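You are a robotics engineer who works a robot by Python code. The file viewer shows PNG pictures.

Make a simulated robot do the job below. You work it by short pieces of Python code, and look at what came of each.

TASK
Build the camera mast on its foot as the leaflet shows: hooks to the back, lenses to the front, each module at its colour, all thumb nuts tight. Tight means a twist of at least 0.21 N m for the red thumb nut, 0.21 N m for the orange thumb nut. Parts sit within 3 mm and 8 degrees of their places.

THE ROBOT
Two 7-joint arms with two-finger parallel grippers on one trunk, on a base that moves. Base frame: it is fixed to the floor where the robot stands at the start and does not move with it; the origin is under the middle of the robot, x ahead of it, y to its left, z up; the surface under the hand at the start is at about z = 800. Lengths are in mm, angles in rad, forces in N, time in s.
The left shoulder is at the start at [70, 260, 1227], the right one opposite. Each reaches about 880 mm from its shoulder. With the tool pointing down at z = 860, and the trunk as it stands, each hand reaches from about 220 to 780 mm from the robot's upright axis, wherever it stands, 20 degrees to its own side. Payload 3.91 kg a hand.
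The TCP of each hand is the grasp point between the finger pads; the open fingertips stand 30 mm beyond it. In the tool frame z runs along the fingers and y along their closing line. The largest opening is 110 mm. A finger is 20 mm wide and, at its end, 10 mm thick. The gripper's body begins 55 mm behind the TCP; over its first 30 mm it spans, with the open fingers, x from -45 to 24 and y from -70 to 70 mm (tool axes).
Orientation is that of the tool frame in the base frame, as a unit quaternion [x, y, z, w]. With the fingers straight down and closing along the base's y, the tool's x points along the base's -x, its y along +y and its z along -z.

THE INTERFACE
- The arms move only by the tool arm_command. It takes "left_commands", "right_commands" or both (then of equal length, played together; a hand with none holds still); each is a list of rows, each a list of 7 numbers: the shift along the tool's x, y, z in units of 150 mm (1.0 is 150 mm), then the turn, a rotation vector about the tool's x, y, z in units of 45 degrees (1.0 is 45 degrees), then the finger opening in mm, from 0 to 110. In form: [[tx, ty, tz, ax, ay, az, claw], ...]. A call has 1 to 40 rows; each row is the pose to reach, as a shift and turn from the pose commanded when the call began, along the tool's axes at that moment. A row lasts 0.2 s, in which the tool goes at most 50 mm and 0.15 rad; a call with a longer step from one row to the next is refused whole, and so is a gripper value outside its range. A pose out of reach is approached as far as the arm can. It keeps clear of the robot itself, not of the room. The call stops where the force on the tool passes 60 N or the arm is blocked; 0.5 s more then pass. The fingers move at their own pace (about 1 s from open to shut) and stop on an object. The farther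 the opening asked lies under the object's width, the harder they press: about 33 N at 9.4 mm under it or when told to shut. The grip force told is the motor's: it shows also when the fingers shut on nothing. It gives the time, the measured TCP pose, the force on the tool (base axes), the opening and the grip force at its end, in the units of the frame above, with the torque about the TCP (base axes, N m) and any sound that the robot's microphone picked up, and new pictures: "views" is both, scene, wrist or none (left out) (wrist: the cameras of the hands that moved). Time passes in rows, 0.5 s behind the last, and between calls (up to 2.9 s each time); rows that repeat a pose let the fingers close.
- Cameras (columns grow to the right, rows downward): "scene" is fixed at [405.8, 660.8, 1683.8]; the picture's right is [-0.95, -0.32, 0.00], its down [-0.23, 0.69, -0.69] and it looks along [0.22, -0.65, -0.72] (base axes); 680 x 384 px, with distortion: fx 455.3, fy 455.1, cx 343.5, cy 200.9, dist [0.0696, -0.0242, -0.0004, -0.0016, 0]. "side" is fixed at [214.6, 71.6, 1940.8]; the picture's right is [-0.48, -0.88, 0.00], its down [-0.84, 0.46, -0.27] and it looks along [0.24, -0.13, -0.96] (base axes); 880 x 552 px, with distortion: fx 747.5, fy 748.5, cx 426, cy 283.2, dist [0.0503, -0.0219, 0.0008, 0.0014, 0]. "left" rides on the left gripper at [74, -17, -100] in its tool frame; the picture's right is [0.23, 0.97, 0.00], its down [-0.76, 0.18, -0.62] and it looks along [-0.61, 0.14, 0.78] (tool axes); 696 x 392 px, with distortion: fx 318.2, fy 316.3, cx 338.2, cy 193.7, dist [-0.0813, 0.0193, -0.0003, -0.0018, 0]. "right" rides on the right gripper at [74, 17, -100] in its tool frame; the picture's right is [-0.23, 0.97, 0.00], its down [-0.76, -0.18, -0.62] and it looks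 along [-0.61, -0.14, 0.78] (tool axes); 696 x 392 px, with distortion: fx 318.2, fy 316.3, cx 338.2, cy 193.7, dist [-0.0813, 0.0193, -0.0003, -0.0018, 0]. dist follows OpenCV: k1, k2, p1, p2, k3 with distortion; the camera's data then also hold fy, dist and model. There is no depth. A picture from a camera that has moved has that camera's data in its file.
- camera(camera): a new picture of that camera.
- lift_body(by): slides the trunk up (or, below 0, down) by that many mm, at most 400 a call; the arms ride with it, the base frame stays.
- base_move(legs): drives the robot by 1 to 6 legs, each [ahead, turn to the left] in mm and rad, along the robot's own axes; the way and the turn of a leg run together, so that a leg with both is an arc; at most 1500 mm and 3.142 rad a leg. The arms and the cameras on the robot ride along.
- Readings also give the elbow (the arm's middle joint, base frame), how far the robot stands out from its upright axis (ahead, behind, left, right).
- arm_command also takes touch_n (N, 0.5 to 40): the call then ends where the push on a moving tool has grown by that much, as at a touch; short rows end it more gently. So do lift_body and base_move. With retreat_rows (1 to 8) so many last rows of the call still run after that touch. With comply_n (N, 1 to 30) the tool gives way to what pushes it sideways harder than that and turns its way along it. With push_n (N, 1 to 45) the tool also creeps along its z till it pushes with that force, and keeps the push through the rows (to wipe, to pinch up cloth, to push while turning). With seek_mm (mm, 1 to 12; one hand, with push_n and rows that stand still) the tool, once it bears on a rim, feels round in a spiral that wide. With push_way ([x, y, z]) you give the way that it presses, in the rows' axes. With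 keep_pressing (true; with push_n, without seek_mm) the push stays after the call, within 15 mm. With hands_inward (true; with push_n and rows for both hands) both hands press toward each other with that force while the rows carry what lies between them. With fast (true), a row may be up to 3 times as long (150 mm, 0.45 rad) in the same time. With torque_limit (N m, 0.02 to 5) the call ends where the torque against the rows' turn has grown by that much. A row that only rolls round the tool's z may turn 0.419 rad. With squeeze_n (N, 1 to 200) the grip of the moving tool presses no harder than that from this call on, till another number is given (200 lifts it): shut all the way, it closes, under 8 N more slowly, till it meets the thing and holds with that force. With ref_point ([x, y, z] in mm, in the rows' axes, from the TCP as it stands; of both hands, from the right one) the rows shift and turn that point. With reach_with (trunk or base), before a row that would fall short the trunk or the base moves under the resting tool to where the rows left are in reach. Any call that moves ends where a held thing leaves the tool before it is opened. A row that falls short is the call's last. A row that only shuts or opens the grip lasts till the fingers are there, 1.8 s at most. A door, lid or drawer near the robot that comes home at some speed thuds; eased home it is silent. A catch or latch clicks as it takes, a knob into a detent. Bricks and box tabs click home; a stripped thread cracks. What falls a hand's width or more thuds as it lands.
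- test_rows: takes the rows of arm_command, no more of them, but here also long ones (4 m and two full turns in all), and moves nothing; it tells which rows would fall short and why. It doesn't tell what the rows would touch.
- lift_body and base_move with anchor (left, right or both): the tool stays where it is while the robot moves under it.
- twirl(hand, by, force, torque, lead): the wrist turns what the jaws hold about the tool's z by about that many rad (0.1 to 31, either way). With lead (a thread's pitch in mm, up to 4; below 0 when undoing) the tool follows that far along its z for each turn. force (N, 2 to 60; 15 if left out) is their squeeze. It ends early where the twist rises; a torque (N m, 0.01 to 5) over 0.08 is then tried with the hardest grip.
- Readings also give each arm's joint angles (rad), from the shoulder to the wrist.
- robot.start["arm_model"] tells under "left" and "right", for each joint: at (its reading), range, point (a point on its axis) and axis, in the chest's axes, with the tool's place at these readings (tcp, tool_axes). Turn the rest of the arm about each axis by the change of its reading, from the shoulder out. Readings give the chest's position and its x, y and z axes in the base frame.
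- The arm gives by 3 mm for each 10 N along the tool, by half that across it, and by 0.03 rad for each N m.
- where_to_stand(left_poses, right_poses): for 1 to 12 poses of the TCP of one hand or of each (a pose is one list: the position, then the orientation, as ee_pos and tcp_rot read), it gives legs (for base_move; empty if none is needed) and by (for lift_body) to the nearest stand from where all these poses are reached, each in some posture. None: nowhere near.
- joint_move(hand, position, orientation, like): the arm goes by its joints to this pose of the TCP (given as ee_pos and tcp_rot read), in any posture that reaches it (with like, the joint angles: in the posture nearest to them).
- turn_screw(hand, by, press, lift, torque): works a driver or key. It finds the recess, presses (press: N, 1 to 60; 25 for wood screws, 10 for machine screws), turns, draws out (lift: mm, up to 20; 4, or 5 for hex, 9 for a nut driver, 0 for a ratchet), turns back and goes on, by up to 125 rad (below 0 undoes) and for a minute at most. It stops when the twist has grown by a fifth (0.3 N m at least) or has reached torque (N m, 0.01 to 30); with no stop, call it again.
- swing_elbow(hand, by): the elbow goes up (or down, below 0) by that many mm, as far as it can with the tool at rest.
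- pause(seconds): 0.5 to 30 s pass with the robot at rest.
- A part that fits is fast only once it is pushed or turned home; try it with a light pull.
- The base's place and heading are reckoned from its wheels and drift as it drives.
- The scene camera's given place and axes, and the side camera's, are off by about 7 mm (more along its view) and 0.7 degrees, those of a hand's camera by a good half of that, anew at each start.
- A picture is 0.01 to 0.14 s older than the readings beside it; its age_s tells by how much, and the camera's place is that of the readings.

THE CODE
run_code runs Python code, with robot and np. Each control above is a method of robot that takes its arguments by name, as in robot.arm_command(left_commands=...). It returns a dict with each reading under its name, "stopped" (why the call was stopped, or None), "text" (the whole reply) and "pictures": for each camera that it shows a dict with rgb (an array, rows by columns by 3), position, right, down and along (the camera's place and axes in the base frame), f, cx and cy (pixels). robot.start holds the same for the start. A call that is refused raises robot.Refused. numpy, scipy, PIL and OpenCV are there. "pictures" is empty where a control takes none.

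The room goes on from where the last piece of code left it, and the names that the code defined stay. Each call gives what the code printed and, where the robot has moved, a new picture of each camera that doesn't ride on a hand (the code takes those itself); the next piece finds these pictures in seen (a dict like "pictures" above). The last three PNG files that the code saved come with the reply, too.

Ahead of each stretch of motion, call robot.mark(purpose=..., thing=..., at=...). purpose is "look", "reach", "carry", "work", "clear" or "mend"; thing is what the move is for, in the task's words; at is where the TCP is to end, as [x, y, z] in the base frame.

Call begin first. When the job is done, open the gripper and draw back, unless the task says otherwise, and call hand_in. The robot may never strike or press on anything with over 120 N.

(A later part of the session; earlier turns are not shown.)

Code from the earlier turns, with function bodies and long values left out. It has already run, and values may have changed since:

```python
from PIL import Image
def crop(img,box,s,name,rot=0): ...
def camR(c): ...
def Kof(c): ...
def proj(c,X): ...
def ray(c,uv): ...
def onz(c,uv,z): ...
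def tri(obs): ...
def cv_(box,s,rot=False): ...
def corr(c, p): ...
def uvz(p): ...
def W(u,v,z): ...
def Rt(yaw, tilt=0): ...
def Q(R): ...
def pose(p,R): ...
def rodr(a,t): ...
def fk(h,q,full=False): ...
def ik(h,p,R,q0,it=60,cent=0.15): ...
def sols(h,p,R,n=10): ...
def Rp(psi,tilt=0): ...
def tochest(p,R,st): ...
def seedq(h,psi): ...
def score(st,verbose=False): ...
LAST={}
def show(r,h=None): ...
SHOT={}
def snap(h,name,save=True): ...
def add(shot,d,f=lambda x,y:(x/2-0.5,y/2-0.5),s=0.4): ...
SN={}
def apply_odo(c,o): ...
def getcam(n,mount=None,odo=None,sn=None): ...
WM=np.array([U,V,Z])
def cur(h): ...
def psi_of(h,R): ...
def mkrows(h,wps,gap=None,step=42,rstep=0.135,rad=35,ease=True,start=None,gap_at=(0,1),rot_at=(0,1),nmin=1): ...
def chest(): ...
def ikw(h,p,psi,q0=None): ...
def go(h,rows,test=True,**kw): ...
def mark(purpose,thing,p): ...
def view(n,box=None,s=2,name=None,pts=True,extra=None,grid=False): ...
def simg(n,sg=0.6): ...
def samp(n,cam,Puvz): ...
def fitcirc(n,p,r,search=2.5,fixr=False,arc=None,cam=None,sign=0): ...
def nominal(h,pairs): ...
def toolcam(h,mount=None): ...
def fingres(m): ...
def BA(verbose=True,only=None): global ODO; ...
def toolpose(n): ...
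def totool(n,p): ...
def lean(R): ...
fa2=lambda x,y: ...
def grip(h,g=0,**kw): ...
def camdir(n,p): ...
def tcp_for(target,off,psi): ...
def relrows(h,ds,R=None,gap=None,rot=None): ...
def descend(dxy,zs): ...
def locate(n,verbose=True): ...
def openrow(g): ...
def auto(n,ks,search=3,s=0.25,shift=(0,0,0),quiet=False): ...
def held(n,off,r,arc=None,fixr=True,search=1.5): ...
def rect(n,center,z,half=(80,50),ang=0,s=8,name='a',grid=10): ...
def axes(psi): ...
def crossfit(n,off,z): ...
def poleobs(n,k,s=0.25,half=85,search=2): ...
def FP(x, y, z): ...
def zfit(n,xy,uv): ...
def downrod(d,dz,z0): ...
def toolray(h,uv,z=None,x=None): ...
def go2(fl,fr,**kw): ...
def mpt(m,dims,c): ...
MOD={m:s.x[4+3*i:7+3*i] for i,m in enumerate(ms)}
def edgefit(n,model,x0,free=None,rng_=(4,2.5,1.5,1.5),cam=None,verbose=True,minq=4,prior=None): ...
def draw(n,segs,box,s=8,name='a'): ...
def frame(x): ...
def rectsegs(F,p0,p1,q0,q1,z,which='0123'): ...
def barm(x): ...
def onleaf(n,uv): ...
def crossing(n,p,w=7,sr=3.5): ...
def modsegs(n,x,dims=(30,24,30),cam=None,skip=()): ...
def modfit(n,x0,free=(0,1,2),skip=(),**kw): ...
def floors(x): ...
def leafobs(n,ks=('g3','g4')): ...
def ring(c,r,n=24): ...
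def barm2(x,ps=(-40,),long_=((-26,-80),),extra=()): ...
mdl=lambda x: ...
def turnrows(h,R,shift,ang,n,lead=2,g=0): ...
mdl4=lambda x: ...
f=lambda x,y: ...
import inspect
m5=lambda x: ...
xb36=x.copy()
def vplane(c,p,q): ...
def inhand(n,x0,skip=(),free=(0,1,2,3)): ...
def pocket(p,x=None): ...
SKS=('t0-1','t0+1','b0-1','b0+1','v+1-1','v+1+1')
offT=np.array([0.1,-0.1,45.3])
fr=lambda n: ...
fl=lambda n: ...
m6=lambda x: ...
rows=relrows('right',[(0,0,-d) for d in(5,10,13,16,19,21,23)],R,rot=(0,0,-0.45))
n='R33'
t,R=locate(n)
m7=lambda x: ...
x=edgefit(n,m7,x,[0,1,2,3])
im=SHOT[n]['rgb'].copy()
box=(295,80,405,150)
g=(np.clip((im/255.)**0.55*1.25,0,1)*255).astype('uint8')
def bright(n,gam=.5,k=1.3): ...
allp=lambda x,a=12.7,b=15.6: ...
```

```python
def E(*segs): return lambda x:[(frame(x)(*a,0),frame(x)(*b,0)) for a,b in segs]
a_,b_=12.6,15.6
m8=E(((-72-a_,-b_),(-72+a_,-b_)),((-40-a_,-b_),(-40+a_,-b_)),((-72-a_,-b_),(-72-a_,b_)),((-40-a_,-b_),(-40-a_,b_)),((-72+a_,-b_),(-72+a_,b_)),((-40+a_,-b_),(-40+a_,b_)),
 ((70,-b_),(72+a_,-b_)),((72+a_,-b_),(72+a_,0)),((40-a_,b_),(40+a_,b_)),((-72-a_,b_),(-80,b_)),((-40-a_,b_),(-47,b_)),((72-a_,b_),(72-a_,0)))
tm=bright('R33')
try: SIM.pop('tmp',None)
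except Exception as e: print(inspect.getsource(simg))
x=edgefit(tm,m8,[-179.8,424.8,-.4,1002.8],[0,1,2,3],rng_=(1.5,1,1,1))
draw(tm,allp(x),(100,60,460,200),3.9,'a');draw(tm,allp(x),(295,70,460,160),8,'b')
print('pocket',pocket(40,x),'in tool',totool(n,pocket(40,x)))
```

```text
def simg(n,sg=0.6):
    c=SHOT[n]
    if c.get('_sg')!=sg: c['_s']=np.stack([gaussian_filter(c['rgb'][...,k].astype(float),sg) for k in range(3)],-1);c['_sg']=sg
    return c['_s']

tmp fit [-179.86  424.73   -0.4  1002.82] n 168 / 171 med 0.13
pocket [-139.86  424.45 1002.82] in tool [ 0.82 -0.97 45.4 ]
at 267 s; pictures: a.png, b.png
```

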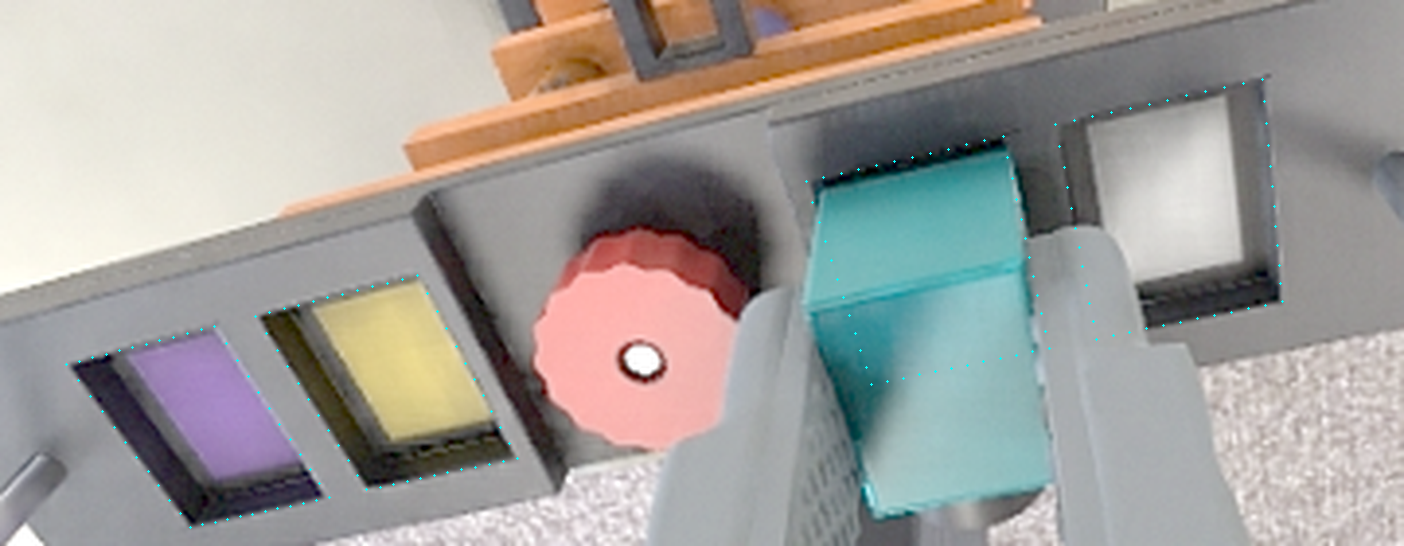

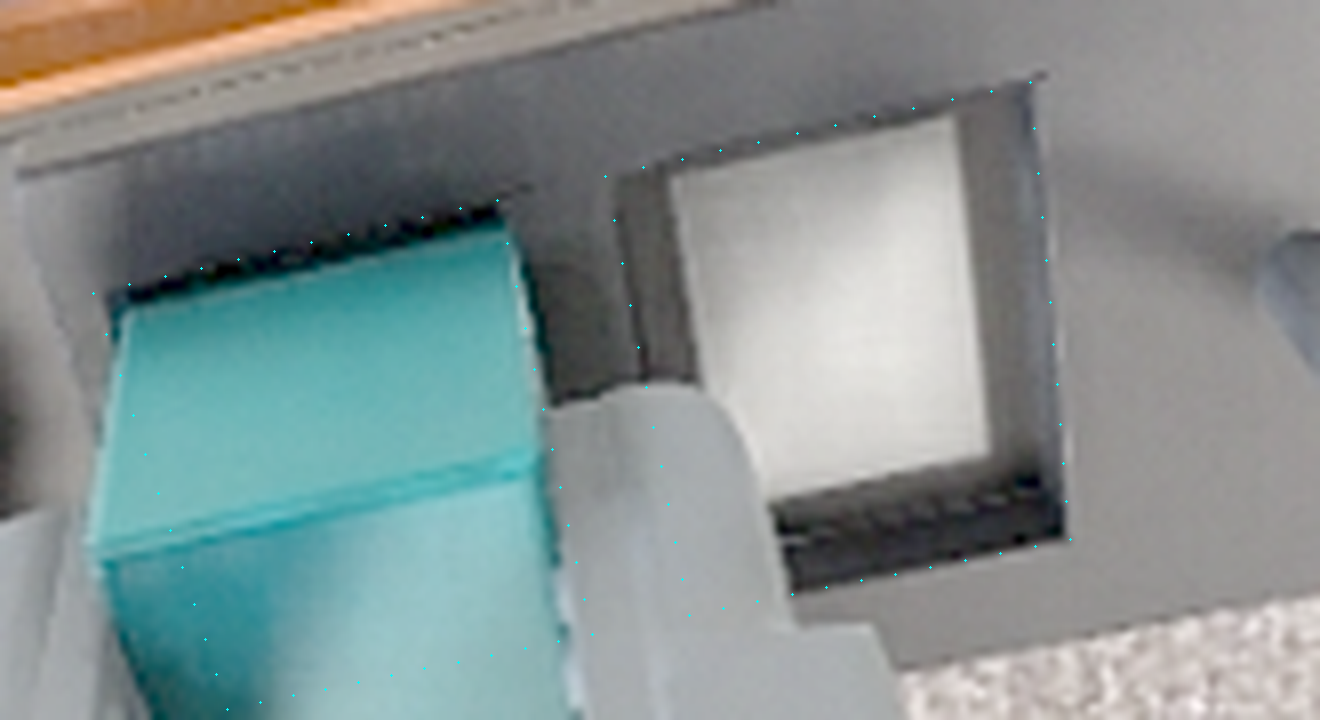

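```python
mark('carry','teal module',(-139.6,424.3,1041))
rows=relrows('right',[(-0.85,0.85,z) for z in(0.2,0.2,-2,-4.5,-7,-9,-10.5)],R,rot=(0,0,0.1))
r=go('right',rows,touch_n=9)
snap('right','R34',False)
n='R34';auto(n,['scrBL']);t,R=locate(n)
def bright(n,gam=.5,k=1.3):
    g=(np.clip((SHOT[n]['rgb']/255.)**gam*k,0,1)*255).astype('uint8');SHOT['tmp']={k:v for k,v in SHOT[n].items() if not k.startswith('_')};SHOT['tmp']['rgb']=g
    if n in SN: SN['tmp']=SN[n]
    else: SN.pop('tmp',None)
    return 'tmp'
m8b=lambda x:[s for i,s in enumerate(m8(x)) if i not in(8,11)]
x=edgefit(bright(n),m8b,x,[0,1,2,3],rng_=(3,2,1,1));print('pocket in tool',totool(n,pocket(40,x)))
draw('tmp',allp(x),(80,60,480,220),3.5,'a')
```

```text
t=268.9 stopped=stopped in row 7 (right hand): the force on the tool changed by as much as was asked; the commanded pose now lies on the row's line, as far along as the tool got
 right: uvz=[-139.72  424.98 1041.9 ] psi=179.13 lean=[-0.16  0.2 ] F=[0.72 0.11 1.5 ] tq=[-0.03, -0.01, -0.01] gap=23.1 gf=32.7 q=[1.887, 0.077, -1.894, 2.023, -1.166, 0.155, 0.068]
 extra={"right joints allow a turn about the tool's z of": [2.967, -3.142], 'stopped in row 7 (right hand)': "the force on the tool changed by as much as was asked; the commanded pose now lies on the row's line, as far along as the tool got"}
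["right joints allow a turn about the tool's z of: [2.967, -3.142]", "stopped in row 7 (right hand): the force on the tool changed by as much as was asked; the commanded pose now lies on the row's line, as far along as the tool got"]
R34 scrBL d [1.75 1.66] r 3.83 q 9.7 [452.21  73.61] 
R34 res [[-0.0, 0.1]] tool [-139.24  424.75 1042.16] [-0.36 -0.06] -180.99
tmp fit [-179.43  425.28   -0.45 1002.88] n 140 / 140 med 0.13
pocket in tool [ 0.25  0.05 39.28]
at 269 s; pictures: scene, side, a.png
```

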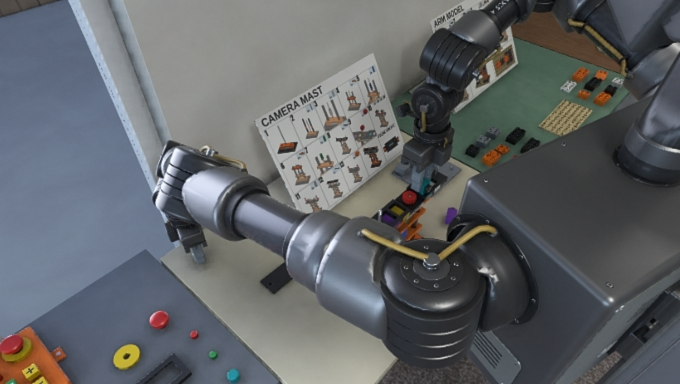

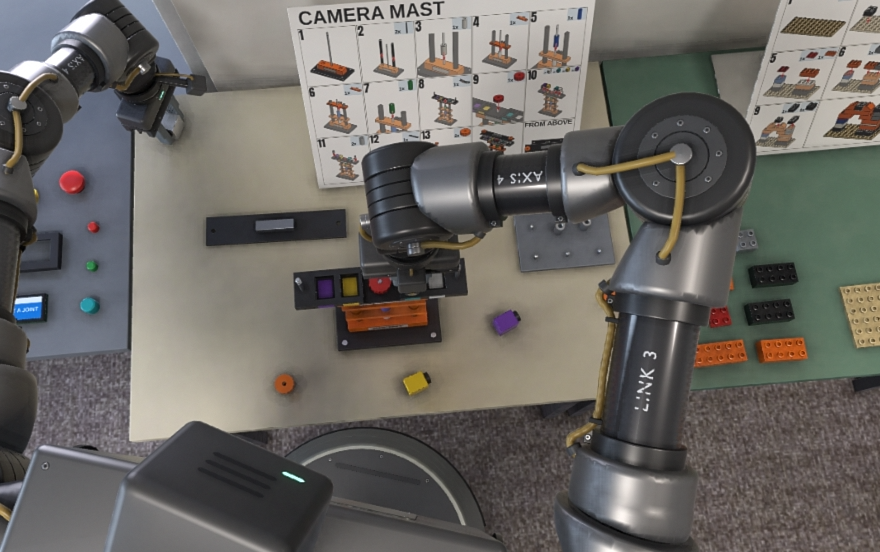

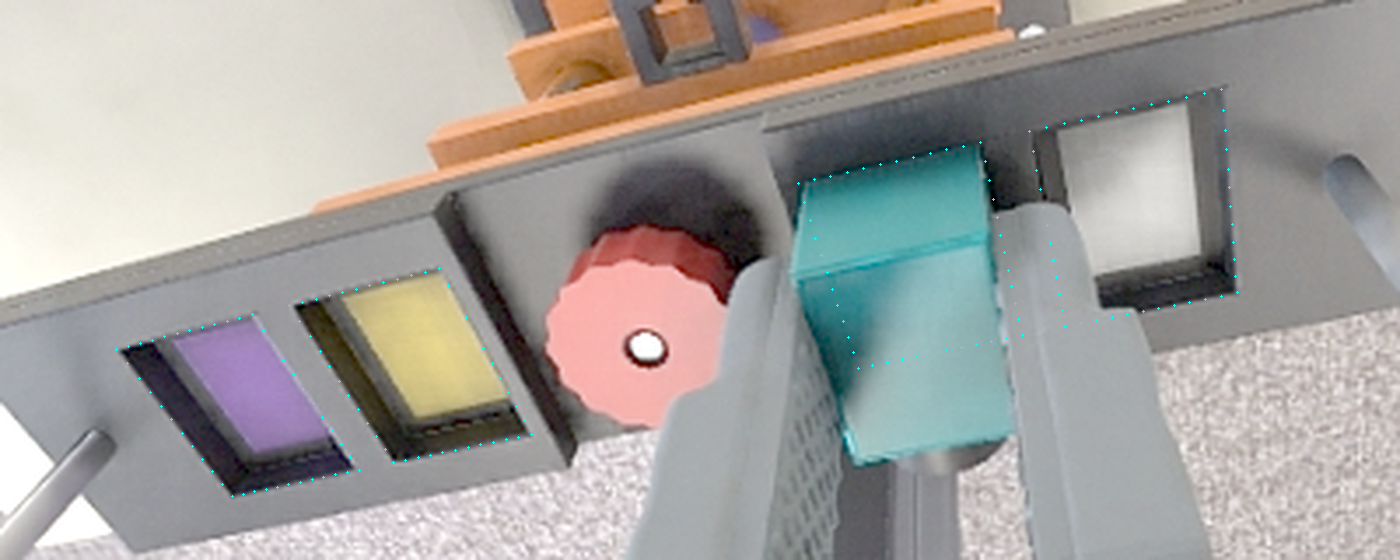

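```python
F=frame(x)
draw(bright('R34'),rectsegs(F,72-12.5,72+12.5,-15.5,15.5,-6,'01'),(390,110,450,160),14,'a')
draw(bright('R34'),rectsegs(F,-40-12.5,-40+12.5,-15.5,15.5,-6,'03')+rectsegs(F,-72-12.5,-72+12.5,-15.5,15.5,-6,'03'),(105,130,245,210),10,'b')
xh,segs,o_,d_=inhand(n,[*(t+uvz(R@offT))[:2],psi_of('right',R)+90,t[2]-15.3],skip=SKS+('b-10',),free=(0,1,2));print(xh[3]-x[3])
F=frame(xb36);draw(bright('L36'),rectsegs(F,72-12.5,72+12.5,-15.5,15.5,-6,'01')+rectsegs(F,40-12.5,40+12.5,-15.5,15.5,-6,'03'),(350,10,530,160),7,'c')
```

```text
R34 fit [-140.73  423.52  -93.95 1026.86] n 54 / 54 med 0.50
R34 bottom centre in tool [-1.21 -1.19 45.31] yaw-psi 87.04
23.978396823343473
at 269 s; pictures: a.png, b.png, c.png
```

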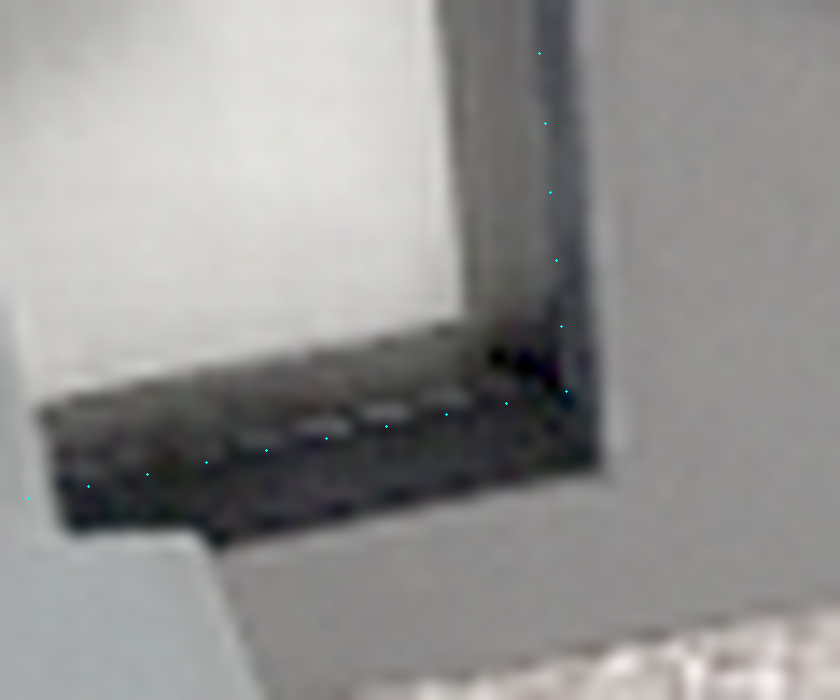

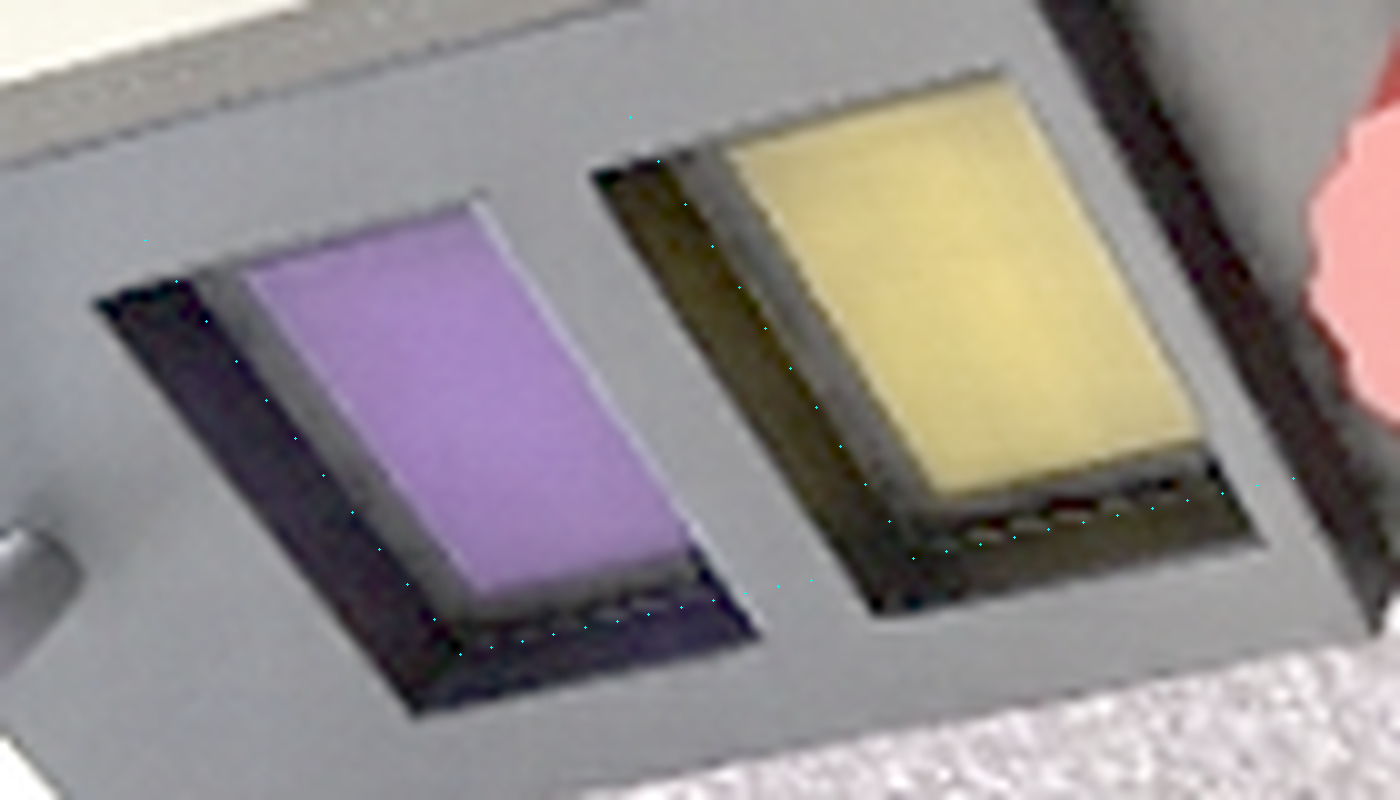

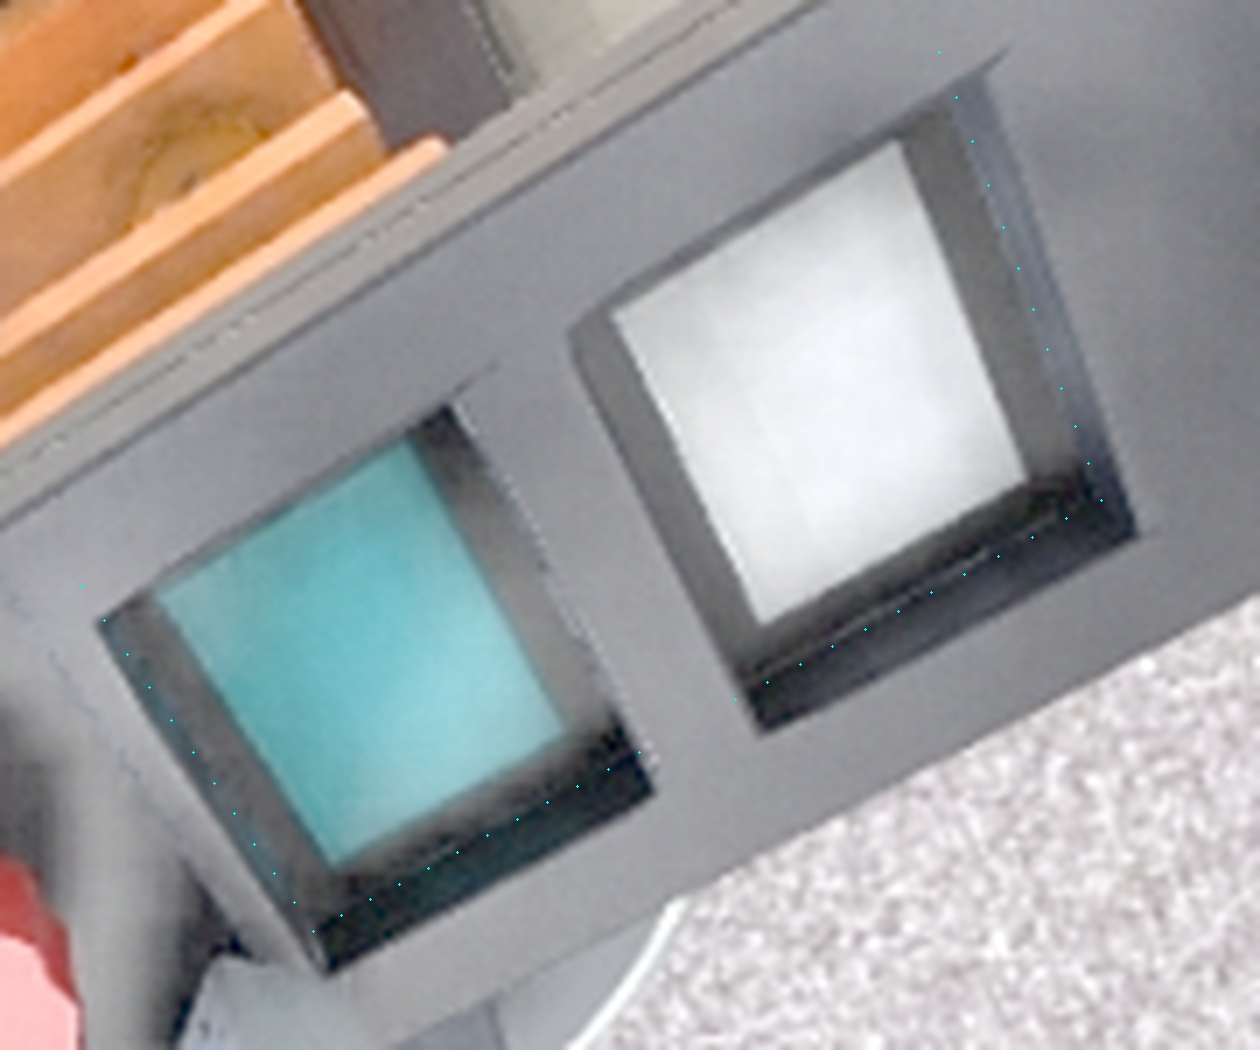

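```python
XB=np.array([-179.6,424.8,-0.42,1003.0])
ye=MOD['yellow'];print(ye)
mark('clear','teal module',(t[0],t[1],1075))
r=grip('right',31)
mark('reach','yellow module',(ye[0],ye[1],847))
rows=mkrows('right',[(t[0],t[1],1085),(ye[0],ye[1],1045),(ye[0],ye[1],876,-90+ye[2])],gap=(31,44),gap_at=(.2,.5),rot_at=(.13,.62),start=(t,R),rad=40)
r=go('right',rows)
snap('right','R35',False);view('R35',None,2,'a')
xy_,segs=modfit('R35',[*ye,832.],free=(0,1,2,3));print(toolpose('R35')[0])
```

```text
[-146.14  316.8    19.37]
t=269.6 stopped=None
 right: uvz=[-139.33  421.52 1042.7 ] psi=179.25 lean=[-0.16  0.2 ] F=[-1.15  0.57  0.  ] tq=[-0.04, 0.0, 0.0] gap=30.7 gf=0.0 q=[1.887, 0.077, -1.892, 2.028, -1.166, 0.154, 0.072]
 extra={'left_mean force': [-0.19, -0.26, -0.38], 'right_mean force': [0.48, -0.14, 0.16], "right joints allow a turn about the tool's z of": [2.967, -3.142]}
["right joints allow a turn about the tool's z of: [2.967, -3.142]"]
t=276.4 stopped=None
 right: uvz=[-146.45  316.45  876.6 ] psi=-70.61 lean=[0.15 0.06] F=[ 0.22 -0.23 -0.8 ] tq=[0.0, 0.0, 0.01] gap=44.1 gf=0.2 q=[1.499, -0.017, -2.121, 2.164, -1.143, -0.358, -1.663]
 extra={"right joints allow a turn about the tool's z of": [4.712, -1.396]}
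["right joints allow a turn about the tool's z of: [4.712, -1.396]"]
R35 fit [-146.71  318.13   18.99  831.51] n 132 / 132 med 0.23
[-146.1   318.36  875.71]
at 276 s; pictures: scene, side, a.png
```

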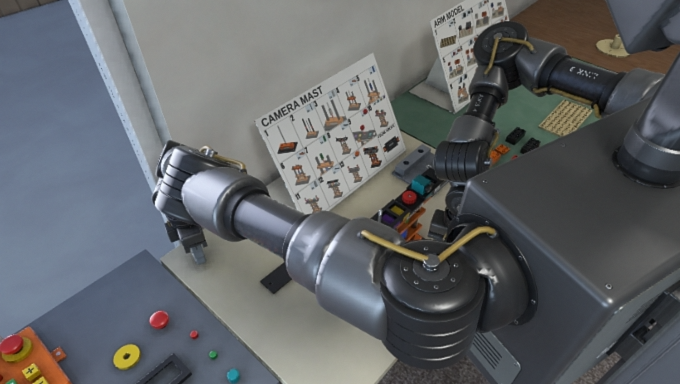

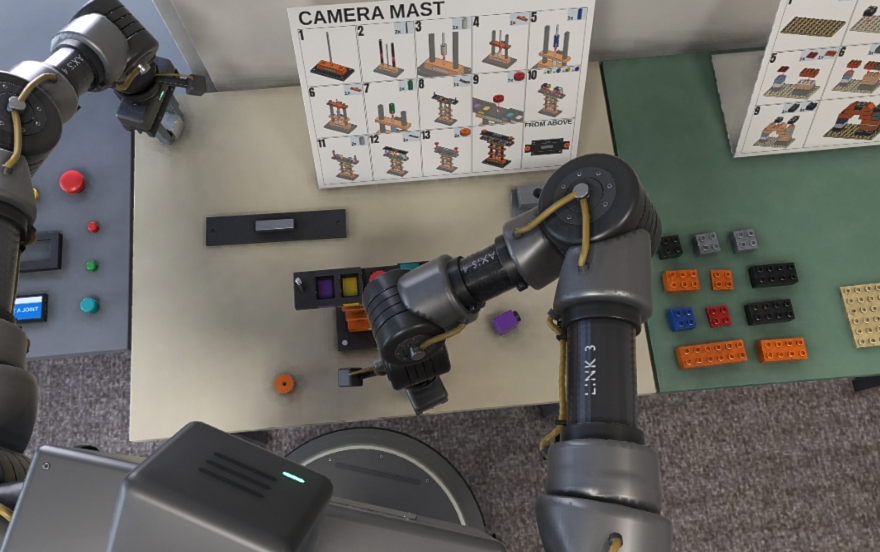

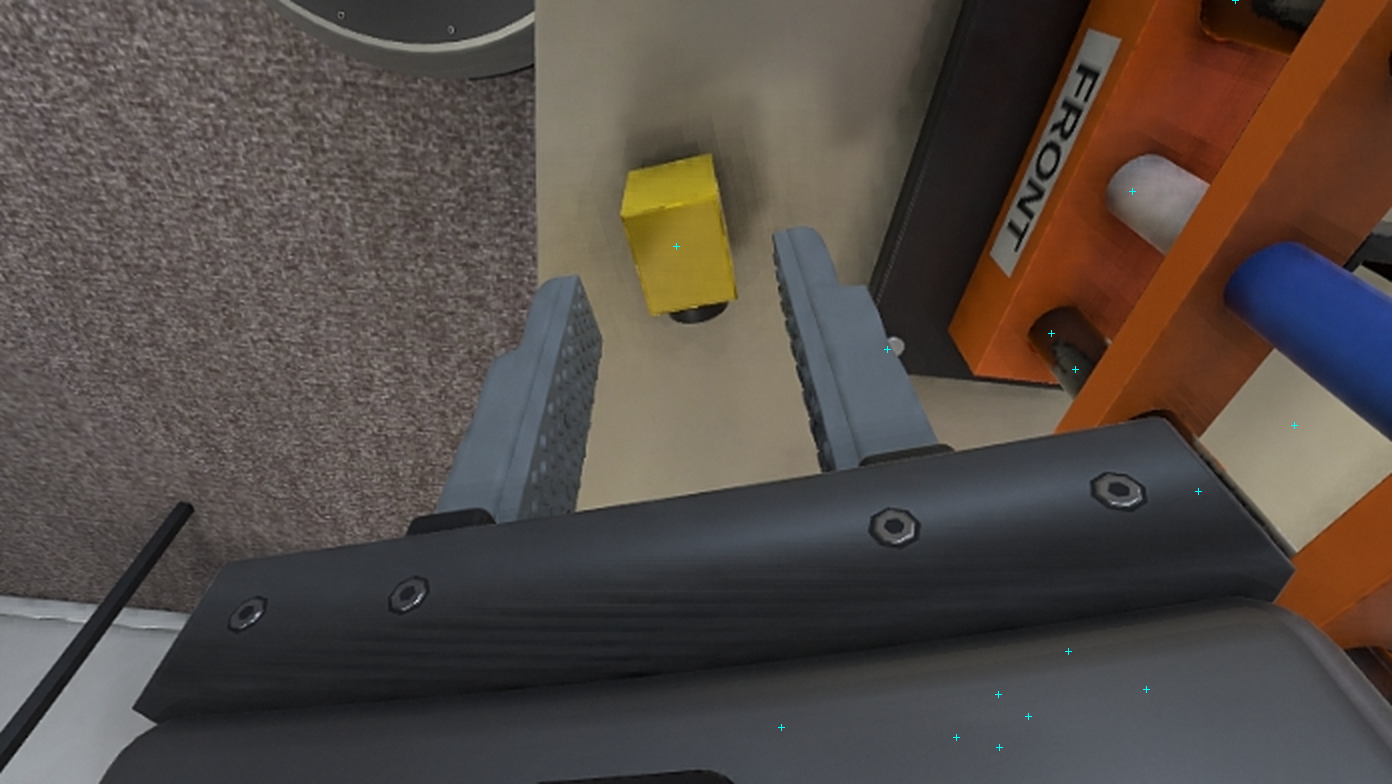

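```python
cd=getcam('SD')
el=uvz(LAST['right_elbow']);w=np.array([-146.4,317,1066.]);print('elbow',el)
for px in[(385,270),(365,290),(410,268),(440,255),(470,245),(500,235)]:
    print(px,[uvz(onz(cd,[px],z)).round() for z in(1066,1120,1170)])
for s in(0,.15,.3,.45):print((w+(el-w)*s).round(), proj(cd,(w+(el-w)*s)@WM).round())
Image.fromarray(seen['scene']['rgb']).crop((370,90,560,260)).resize((1140,1020),Image.LANCZOS).save('a.png')
Image.fromarray(seen['side']['rgb']).crop((280,180,560,420)).resize((1120,960),Image.LANCZOS).save('b.png')
```

```text
elbow [  46.59  400.77 1239.7 ]
(385, 270) [array([-170.,  421., 1066.]), array([-168.,  404., 1120.]), array([-167.,  389., 1170.])]
(365, 290) [array([-196.,  398., 1066.]), array([-193.,  383., 1120.]), array([-190.,  369., 1170.])]
(410, 268) [array([-139.,  420., 1066.]), array([-140.,  404., 1120.]), array([-140.,  388., 1170.])]
(440, 255) [array([-101.,  433., 1066.]), array([-104.,  416., 1120.]), array([-107.,  400., 1170.])]
(470, 245) [array([ -63.,  442., 1066.]), array([ -68.,  424., 1120.]), array([ -73.,  408., 1170.])]
(500, 235) [array([ -25.,  451., 1066.]), array([ -33.,  433., 1120.]), array([ -40.,  416., 1170.])]
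[-146.  317. 1066.] [[412. 352.]]
[-117.  330. 1092.] [[436. 334.]]
[ -89.  342. 1118.] [[461. 316.]]
[ -60.  355. 1144.] [[487. 297.]]
at 276 s; pictures: a.png, b.png
```

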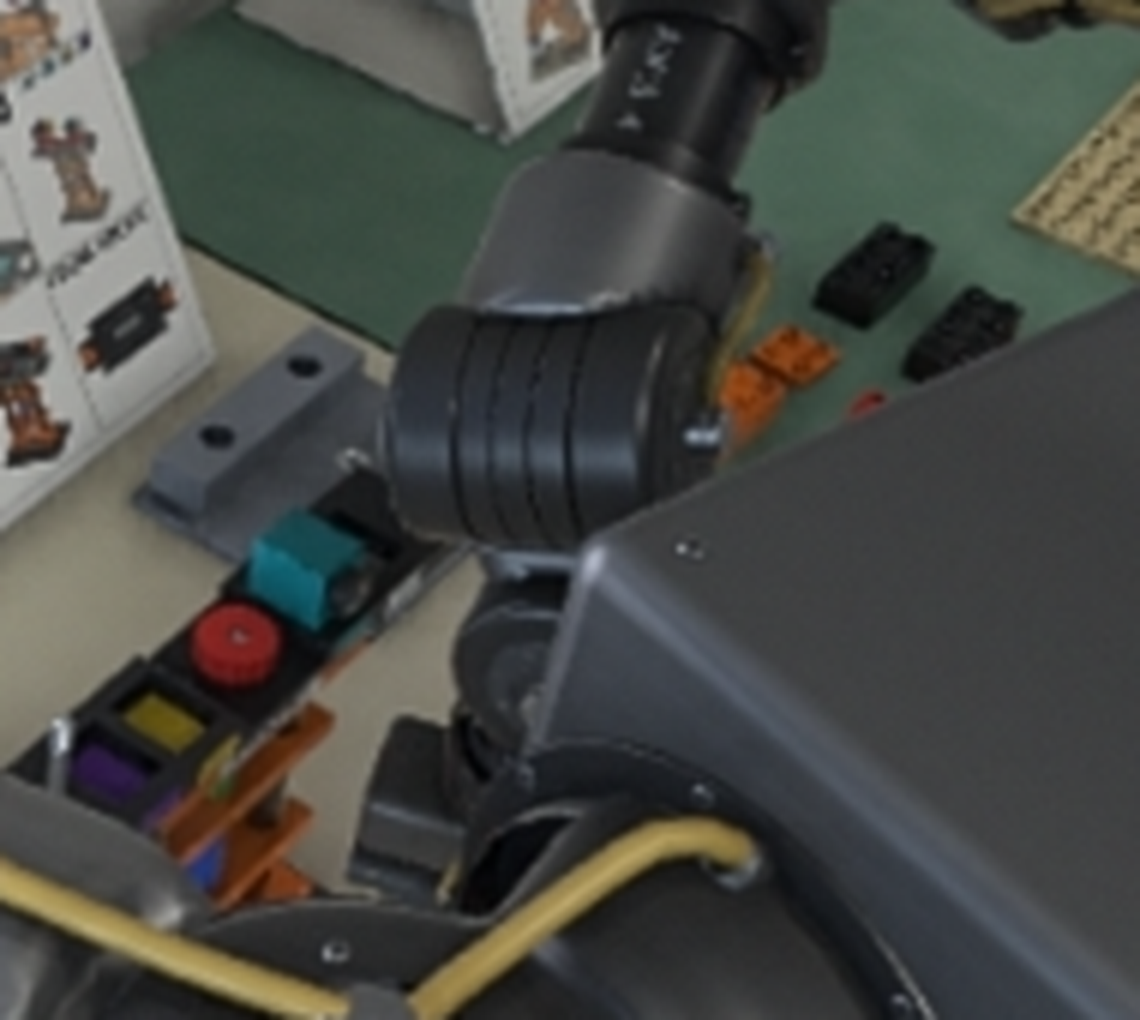

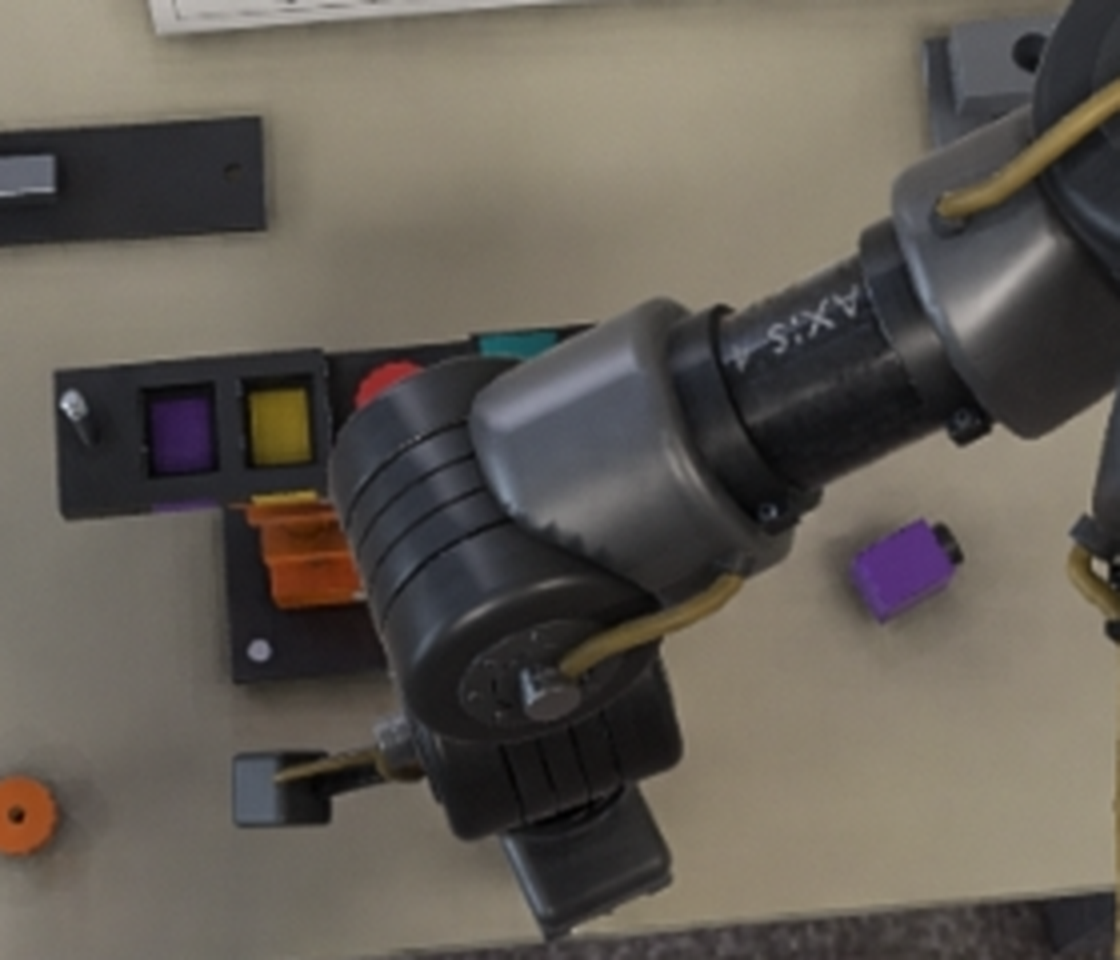

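```python
t,R=toolpose('R35')
mark('reach','yellow module',(xy_[0],xy_[1],847))
rows=mkrows('right',[(xy_[0],xy_[1],865),(xy_[0],xy_[1],xy_[3]+15.5,-90+xy_[2])],start=(t,R),nmin=4,rad=10)
r=go('right',rows)
snap('right','R36',False)
x36,segs,o_,d_=inhand('R36',xy_,skip=('b0-1','b0+1','v+1-1','v+1+1'))
if abs(o_[0])<3 and abs(o_[1])<4:
    grip('right',0)
    snap('right','R37',False)
    t,R=toolpose('R37')
    x37,segs,offY,dY=inhand('R37',[*(t+uvz(R@np.array([o_[0],0,o_[2]])))[:2],psi_of('right',R)+90,t[2]-o_[2]+30],skip=SKS);draw('R37',segs,(280,80,400,210),7,'a')
```

```text
t=277.7 stopped=None
 right: uvz=[-146.33  316.18  847.4 ] psi=-71.18 lean=[0.15 0.06] F=[ 0.3  -0.41  1.  ] tq=[0.03, 0.03, -0.01] gap=44.1 gf=0.0 q=[1.431, -0.014, -2.155, 2.096, -1.121, -0.403, -1.719]
 extra={"right joints allow a turn about the tool's z of": [4.712, -1.222]}
["right joints allow a turn about the tool's z of: [4.712, -1.222]"]
R36 fit [-146.11  317.74   19.26  831.44] n 119 / 119 med 0.21
R36 bottom centre in tool [ 0.46  0.41 45.09] yaw-psi 90.25
t=278.4 stopped=None
 right: uvz=[-146.4   316.59  847.4 ] psi=-71.18 lean=[0.15 0.06] F=[0.36 0.17 0.  ] tq=[0.0, 0.01, 0.01] gap=22.8 gf=32.8 q=[1.431, -0.014, -2.155, 2.094, -1.121, -0.401, -1.721]
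 extra={'left_mean force': [0.24, 0.26, -0.06], 'right_mean force': [-0.26, 0.33, 0.19], "right joints allow a turn about the tool's z of": [4.712, -1.222]}
["right joints allow a turn about the tool's z of: [4.712, -1.222]"]
R37 fit [-145.88  317.61   18.32  831.14] n 73 / 73 med 0.26
R37 bottom centre in tool [ 0.39 -0.21 45.28] yaw-psi 89.31
at 278 s; pictures: scene, side, a.png
```

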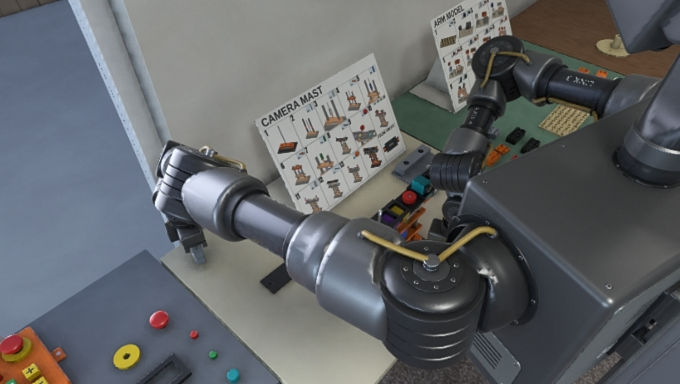

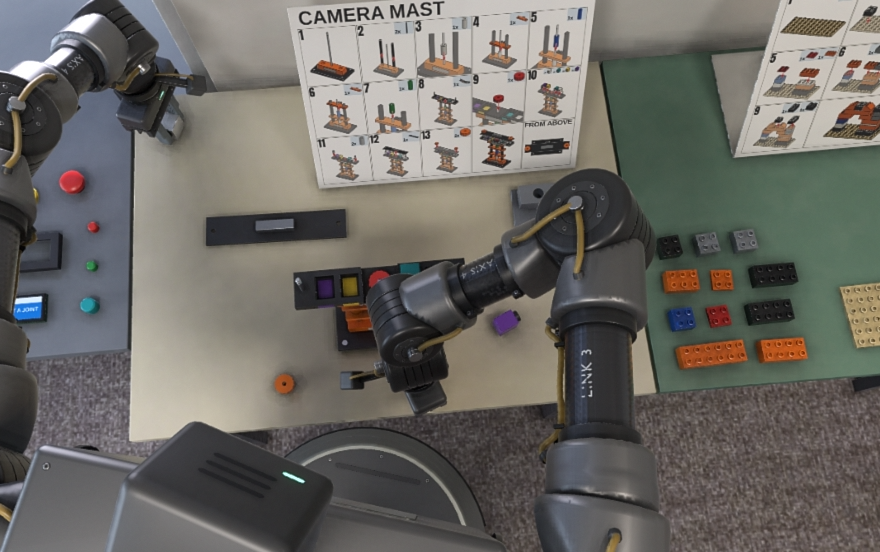

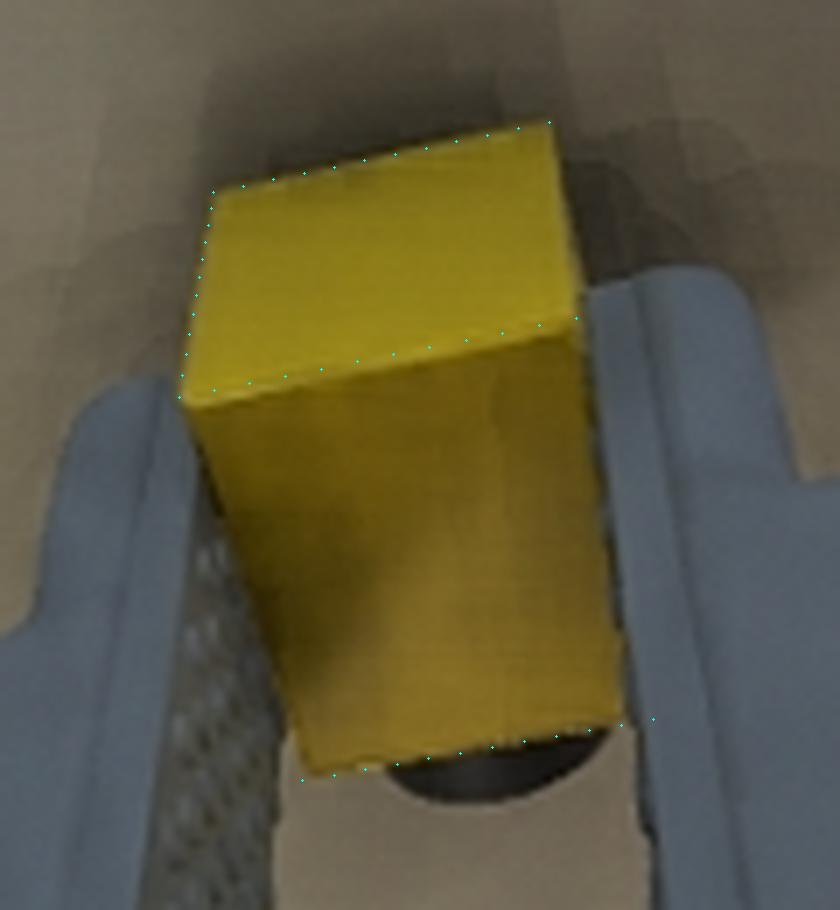

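```python
offY=np.array([0.4,-0.05,45.2]);psiY=-180.4
tg=tcp_for(pocket(-40)+(0,0,7),offY,psiY)
mark('carry','yellow module',tg)
t0=t+np.array([0,-1.0,0])
rows=mkrows('right',[(t0[0],t0[1],1062),(tg[0],tg[1],1088),(*tg,psiY)],start=(t0,R),rot_at=(.35,.9),rad=45)
r=go('right',rows)
snap('right','R38',False);n='R38'
auto(n,['scrBL','scrBR']);t,R=locate(n)
draw(bright(n,.6,1.2),allp(XB),(150,20,600,220),3.1,'a')
```

```text
t=284.6 stopped=None
 right: uvz=[-220.23  424.32 1055.5 ] psi=179.47 lean=[-0.18 -0.27] F=[0.33 0.71 0.2 ] tq=[0.01, -0.04, 0.02] gap=22.8 gf=32.7 q=[1.904, -0.12, -1.829, 1.902, -1.178, 0.222, 0.157]
 extra={"right joints allow a turn about the tool's z of": [2.793, -3.316]}
["right joints allow a turn about the tool's z of: [2.793, -3.316]"]
R38 scrBL d [ 0.47 -1.18] r 3.84 q 9.6 [609.41  19.8 ] 
scrBR outside
R38 res [[-0.0, -0.0]] tool [-219.83  423.98 1055.4 ] [-0.23 -0.21] -180.48
at 285 s; pictures: scene, side, a.png
```

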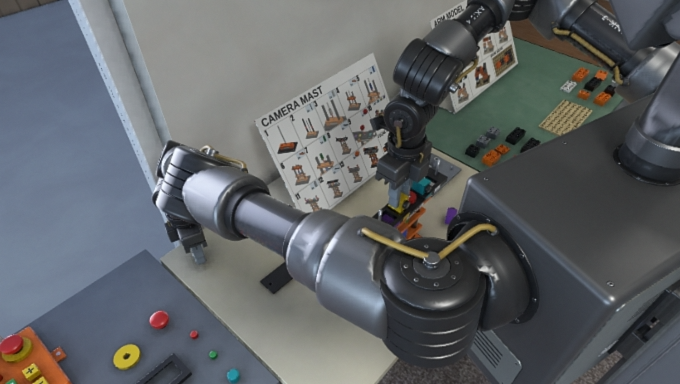

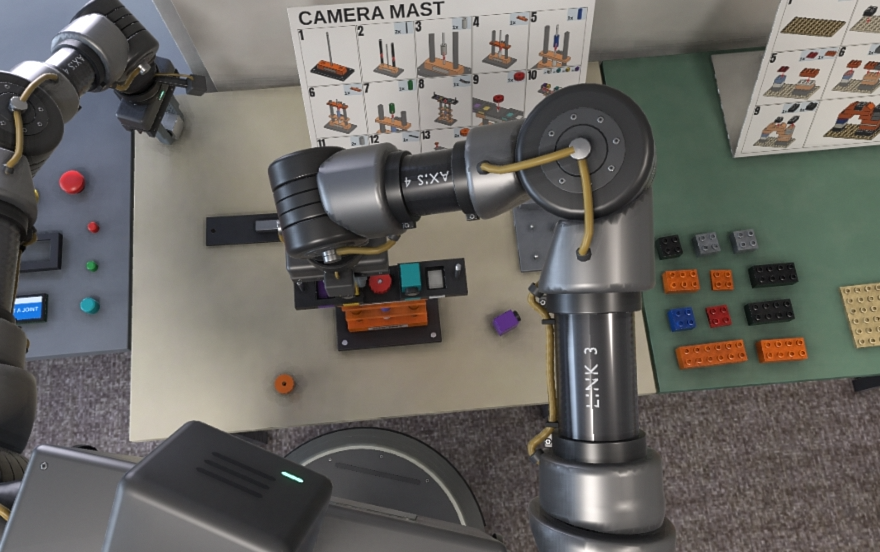

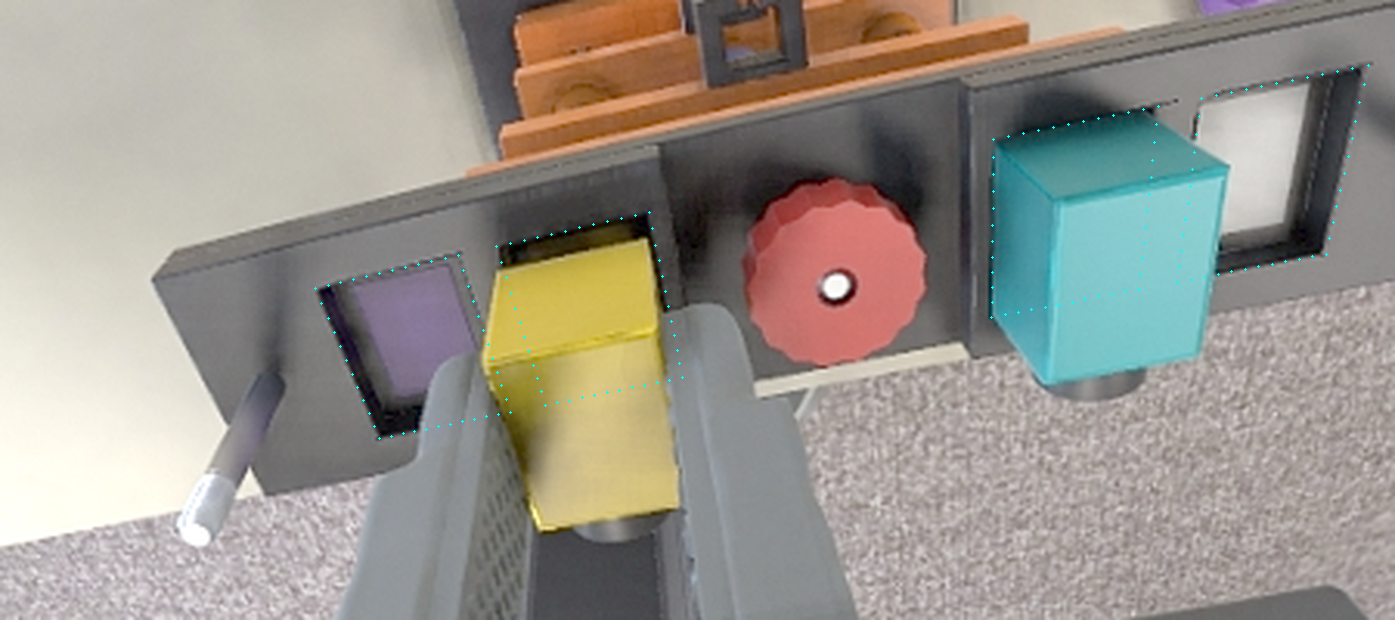

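```python
a_,b_=12.5,15.55
m9=E(((-72-a_,-b_),(-72-a_,b_)),((-72-a_,b_),(-72+a_,b_)),((-72-a_,-b_),(-77,-b_)),((-72+a_,2),(-72+a_,b_)),((-40-a_,b_),(-40+a_,b_)),((-40+a_,b_),(-40+a_,8)),((-40-a_,b_),(-40-a_,11)),
 ((72+a_,-b_),(72+a_,b_)),((68,-b_),(72+a_,-b_)),((76,b_),(72+a_,b_)))
x=edgefit(bright(n),m9,XB,[0,1,2,3],rng_=(2,1.5,1,1))
pk=pocket(-40,x);print('pocket',pk,'in tool',totool(n,pk))
xh,segs,o_,d_=inhand(n,[*(t+uvz(R@offY))[:2],psi_of('right',R)+90,t[2]-15.2],skip=SKS)
draw('tmp',allp(x,a_,b_)+segs,(230,70,400,200),8,'a')
xt2,segs=modfit(n,[*pocket(40,x)[:2],-90.4,x[3]+23],free=(0,1,2,3),skip=('b-10','b0-1','b0+1'));print(xt2-np.r_[pocket(40,x)[:2],x[2]-90,x[3]])
draw('tmp',allp(x,a_,b_)+segs,(450,30,610,160),8,'b')
```

```text
tmp fit [-179.88  424.84   -0.52 1002.72] n 121 / 121 med 0.19
pocket [-219.88  425.2  1002.72] in tool [ 1.41  0.16 52.68]
R38 fit [-220.11  424.45  -90.62 1040.31] n 73 / 73 med 0.18
R38 bottom centre in tool [ 0.63 -0.1  45.09] yaw-psi 89.86
R38 fit [-137.53  420.78  -91.03 1022.5 ] n 117 / 117 med 0.41
[ 2.35 -3.69 -0.51 19.78]
at 285 s; pictures: a.png, b.png
```

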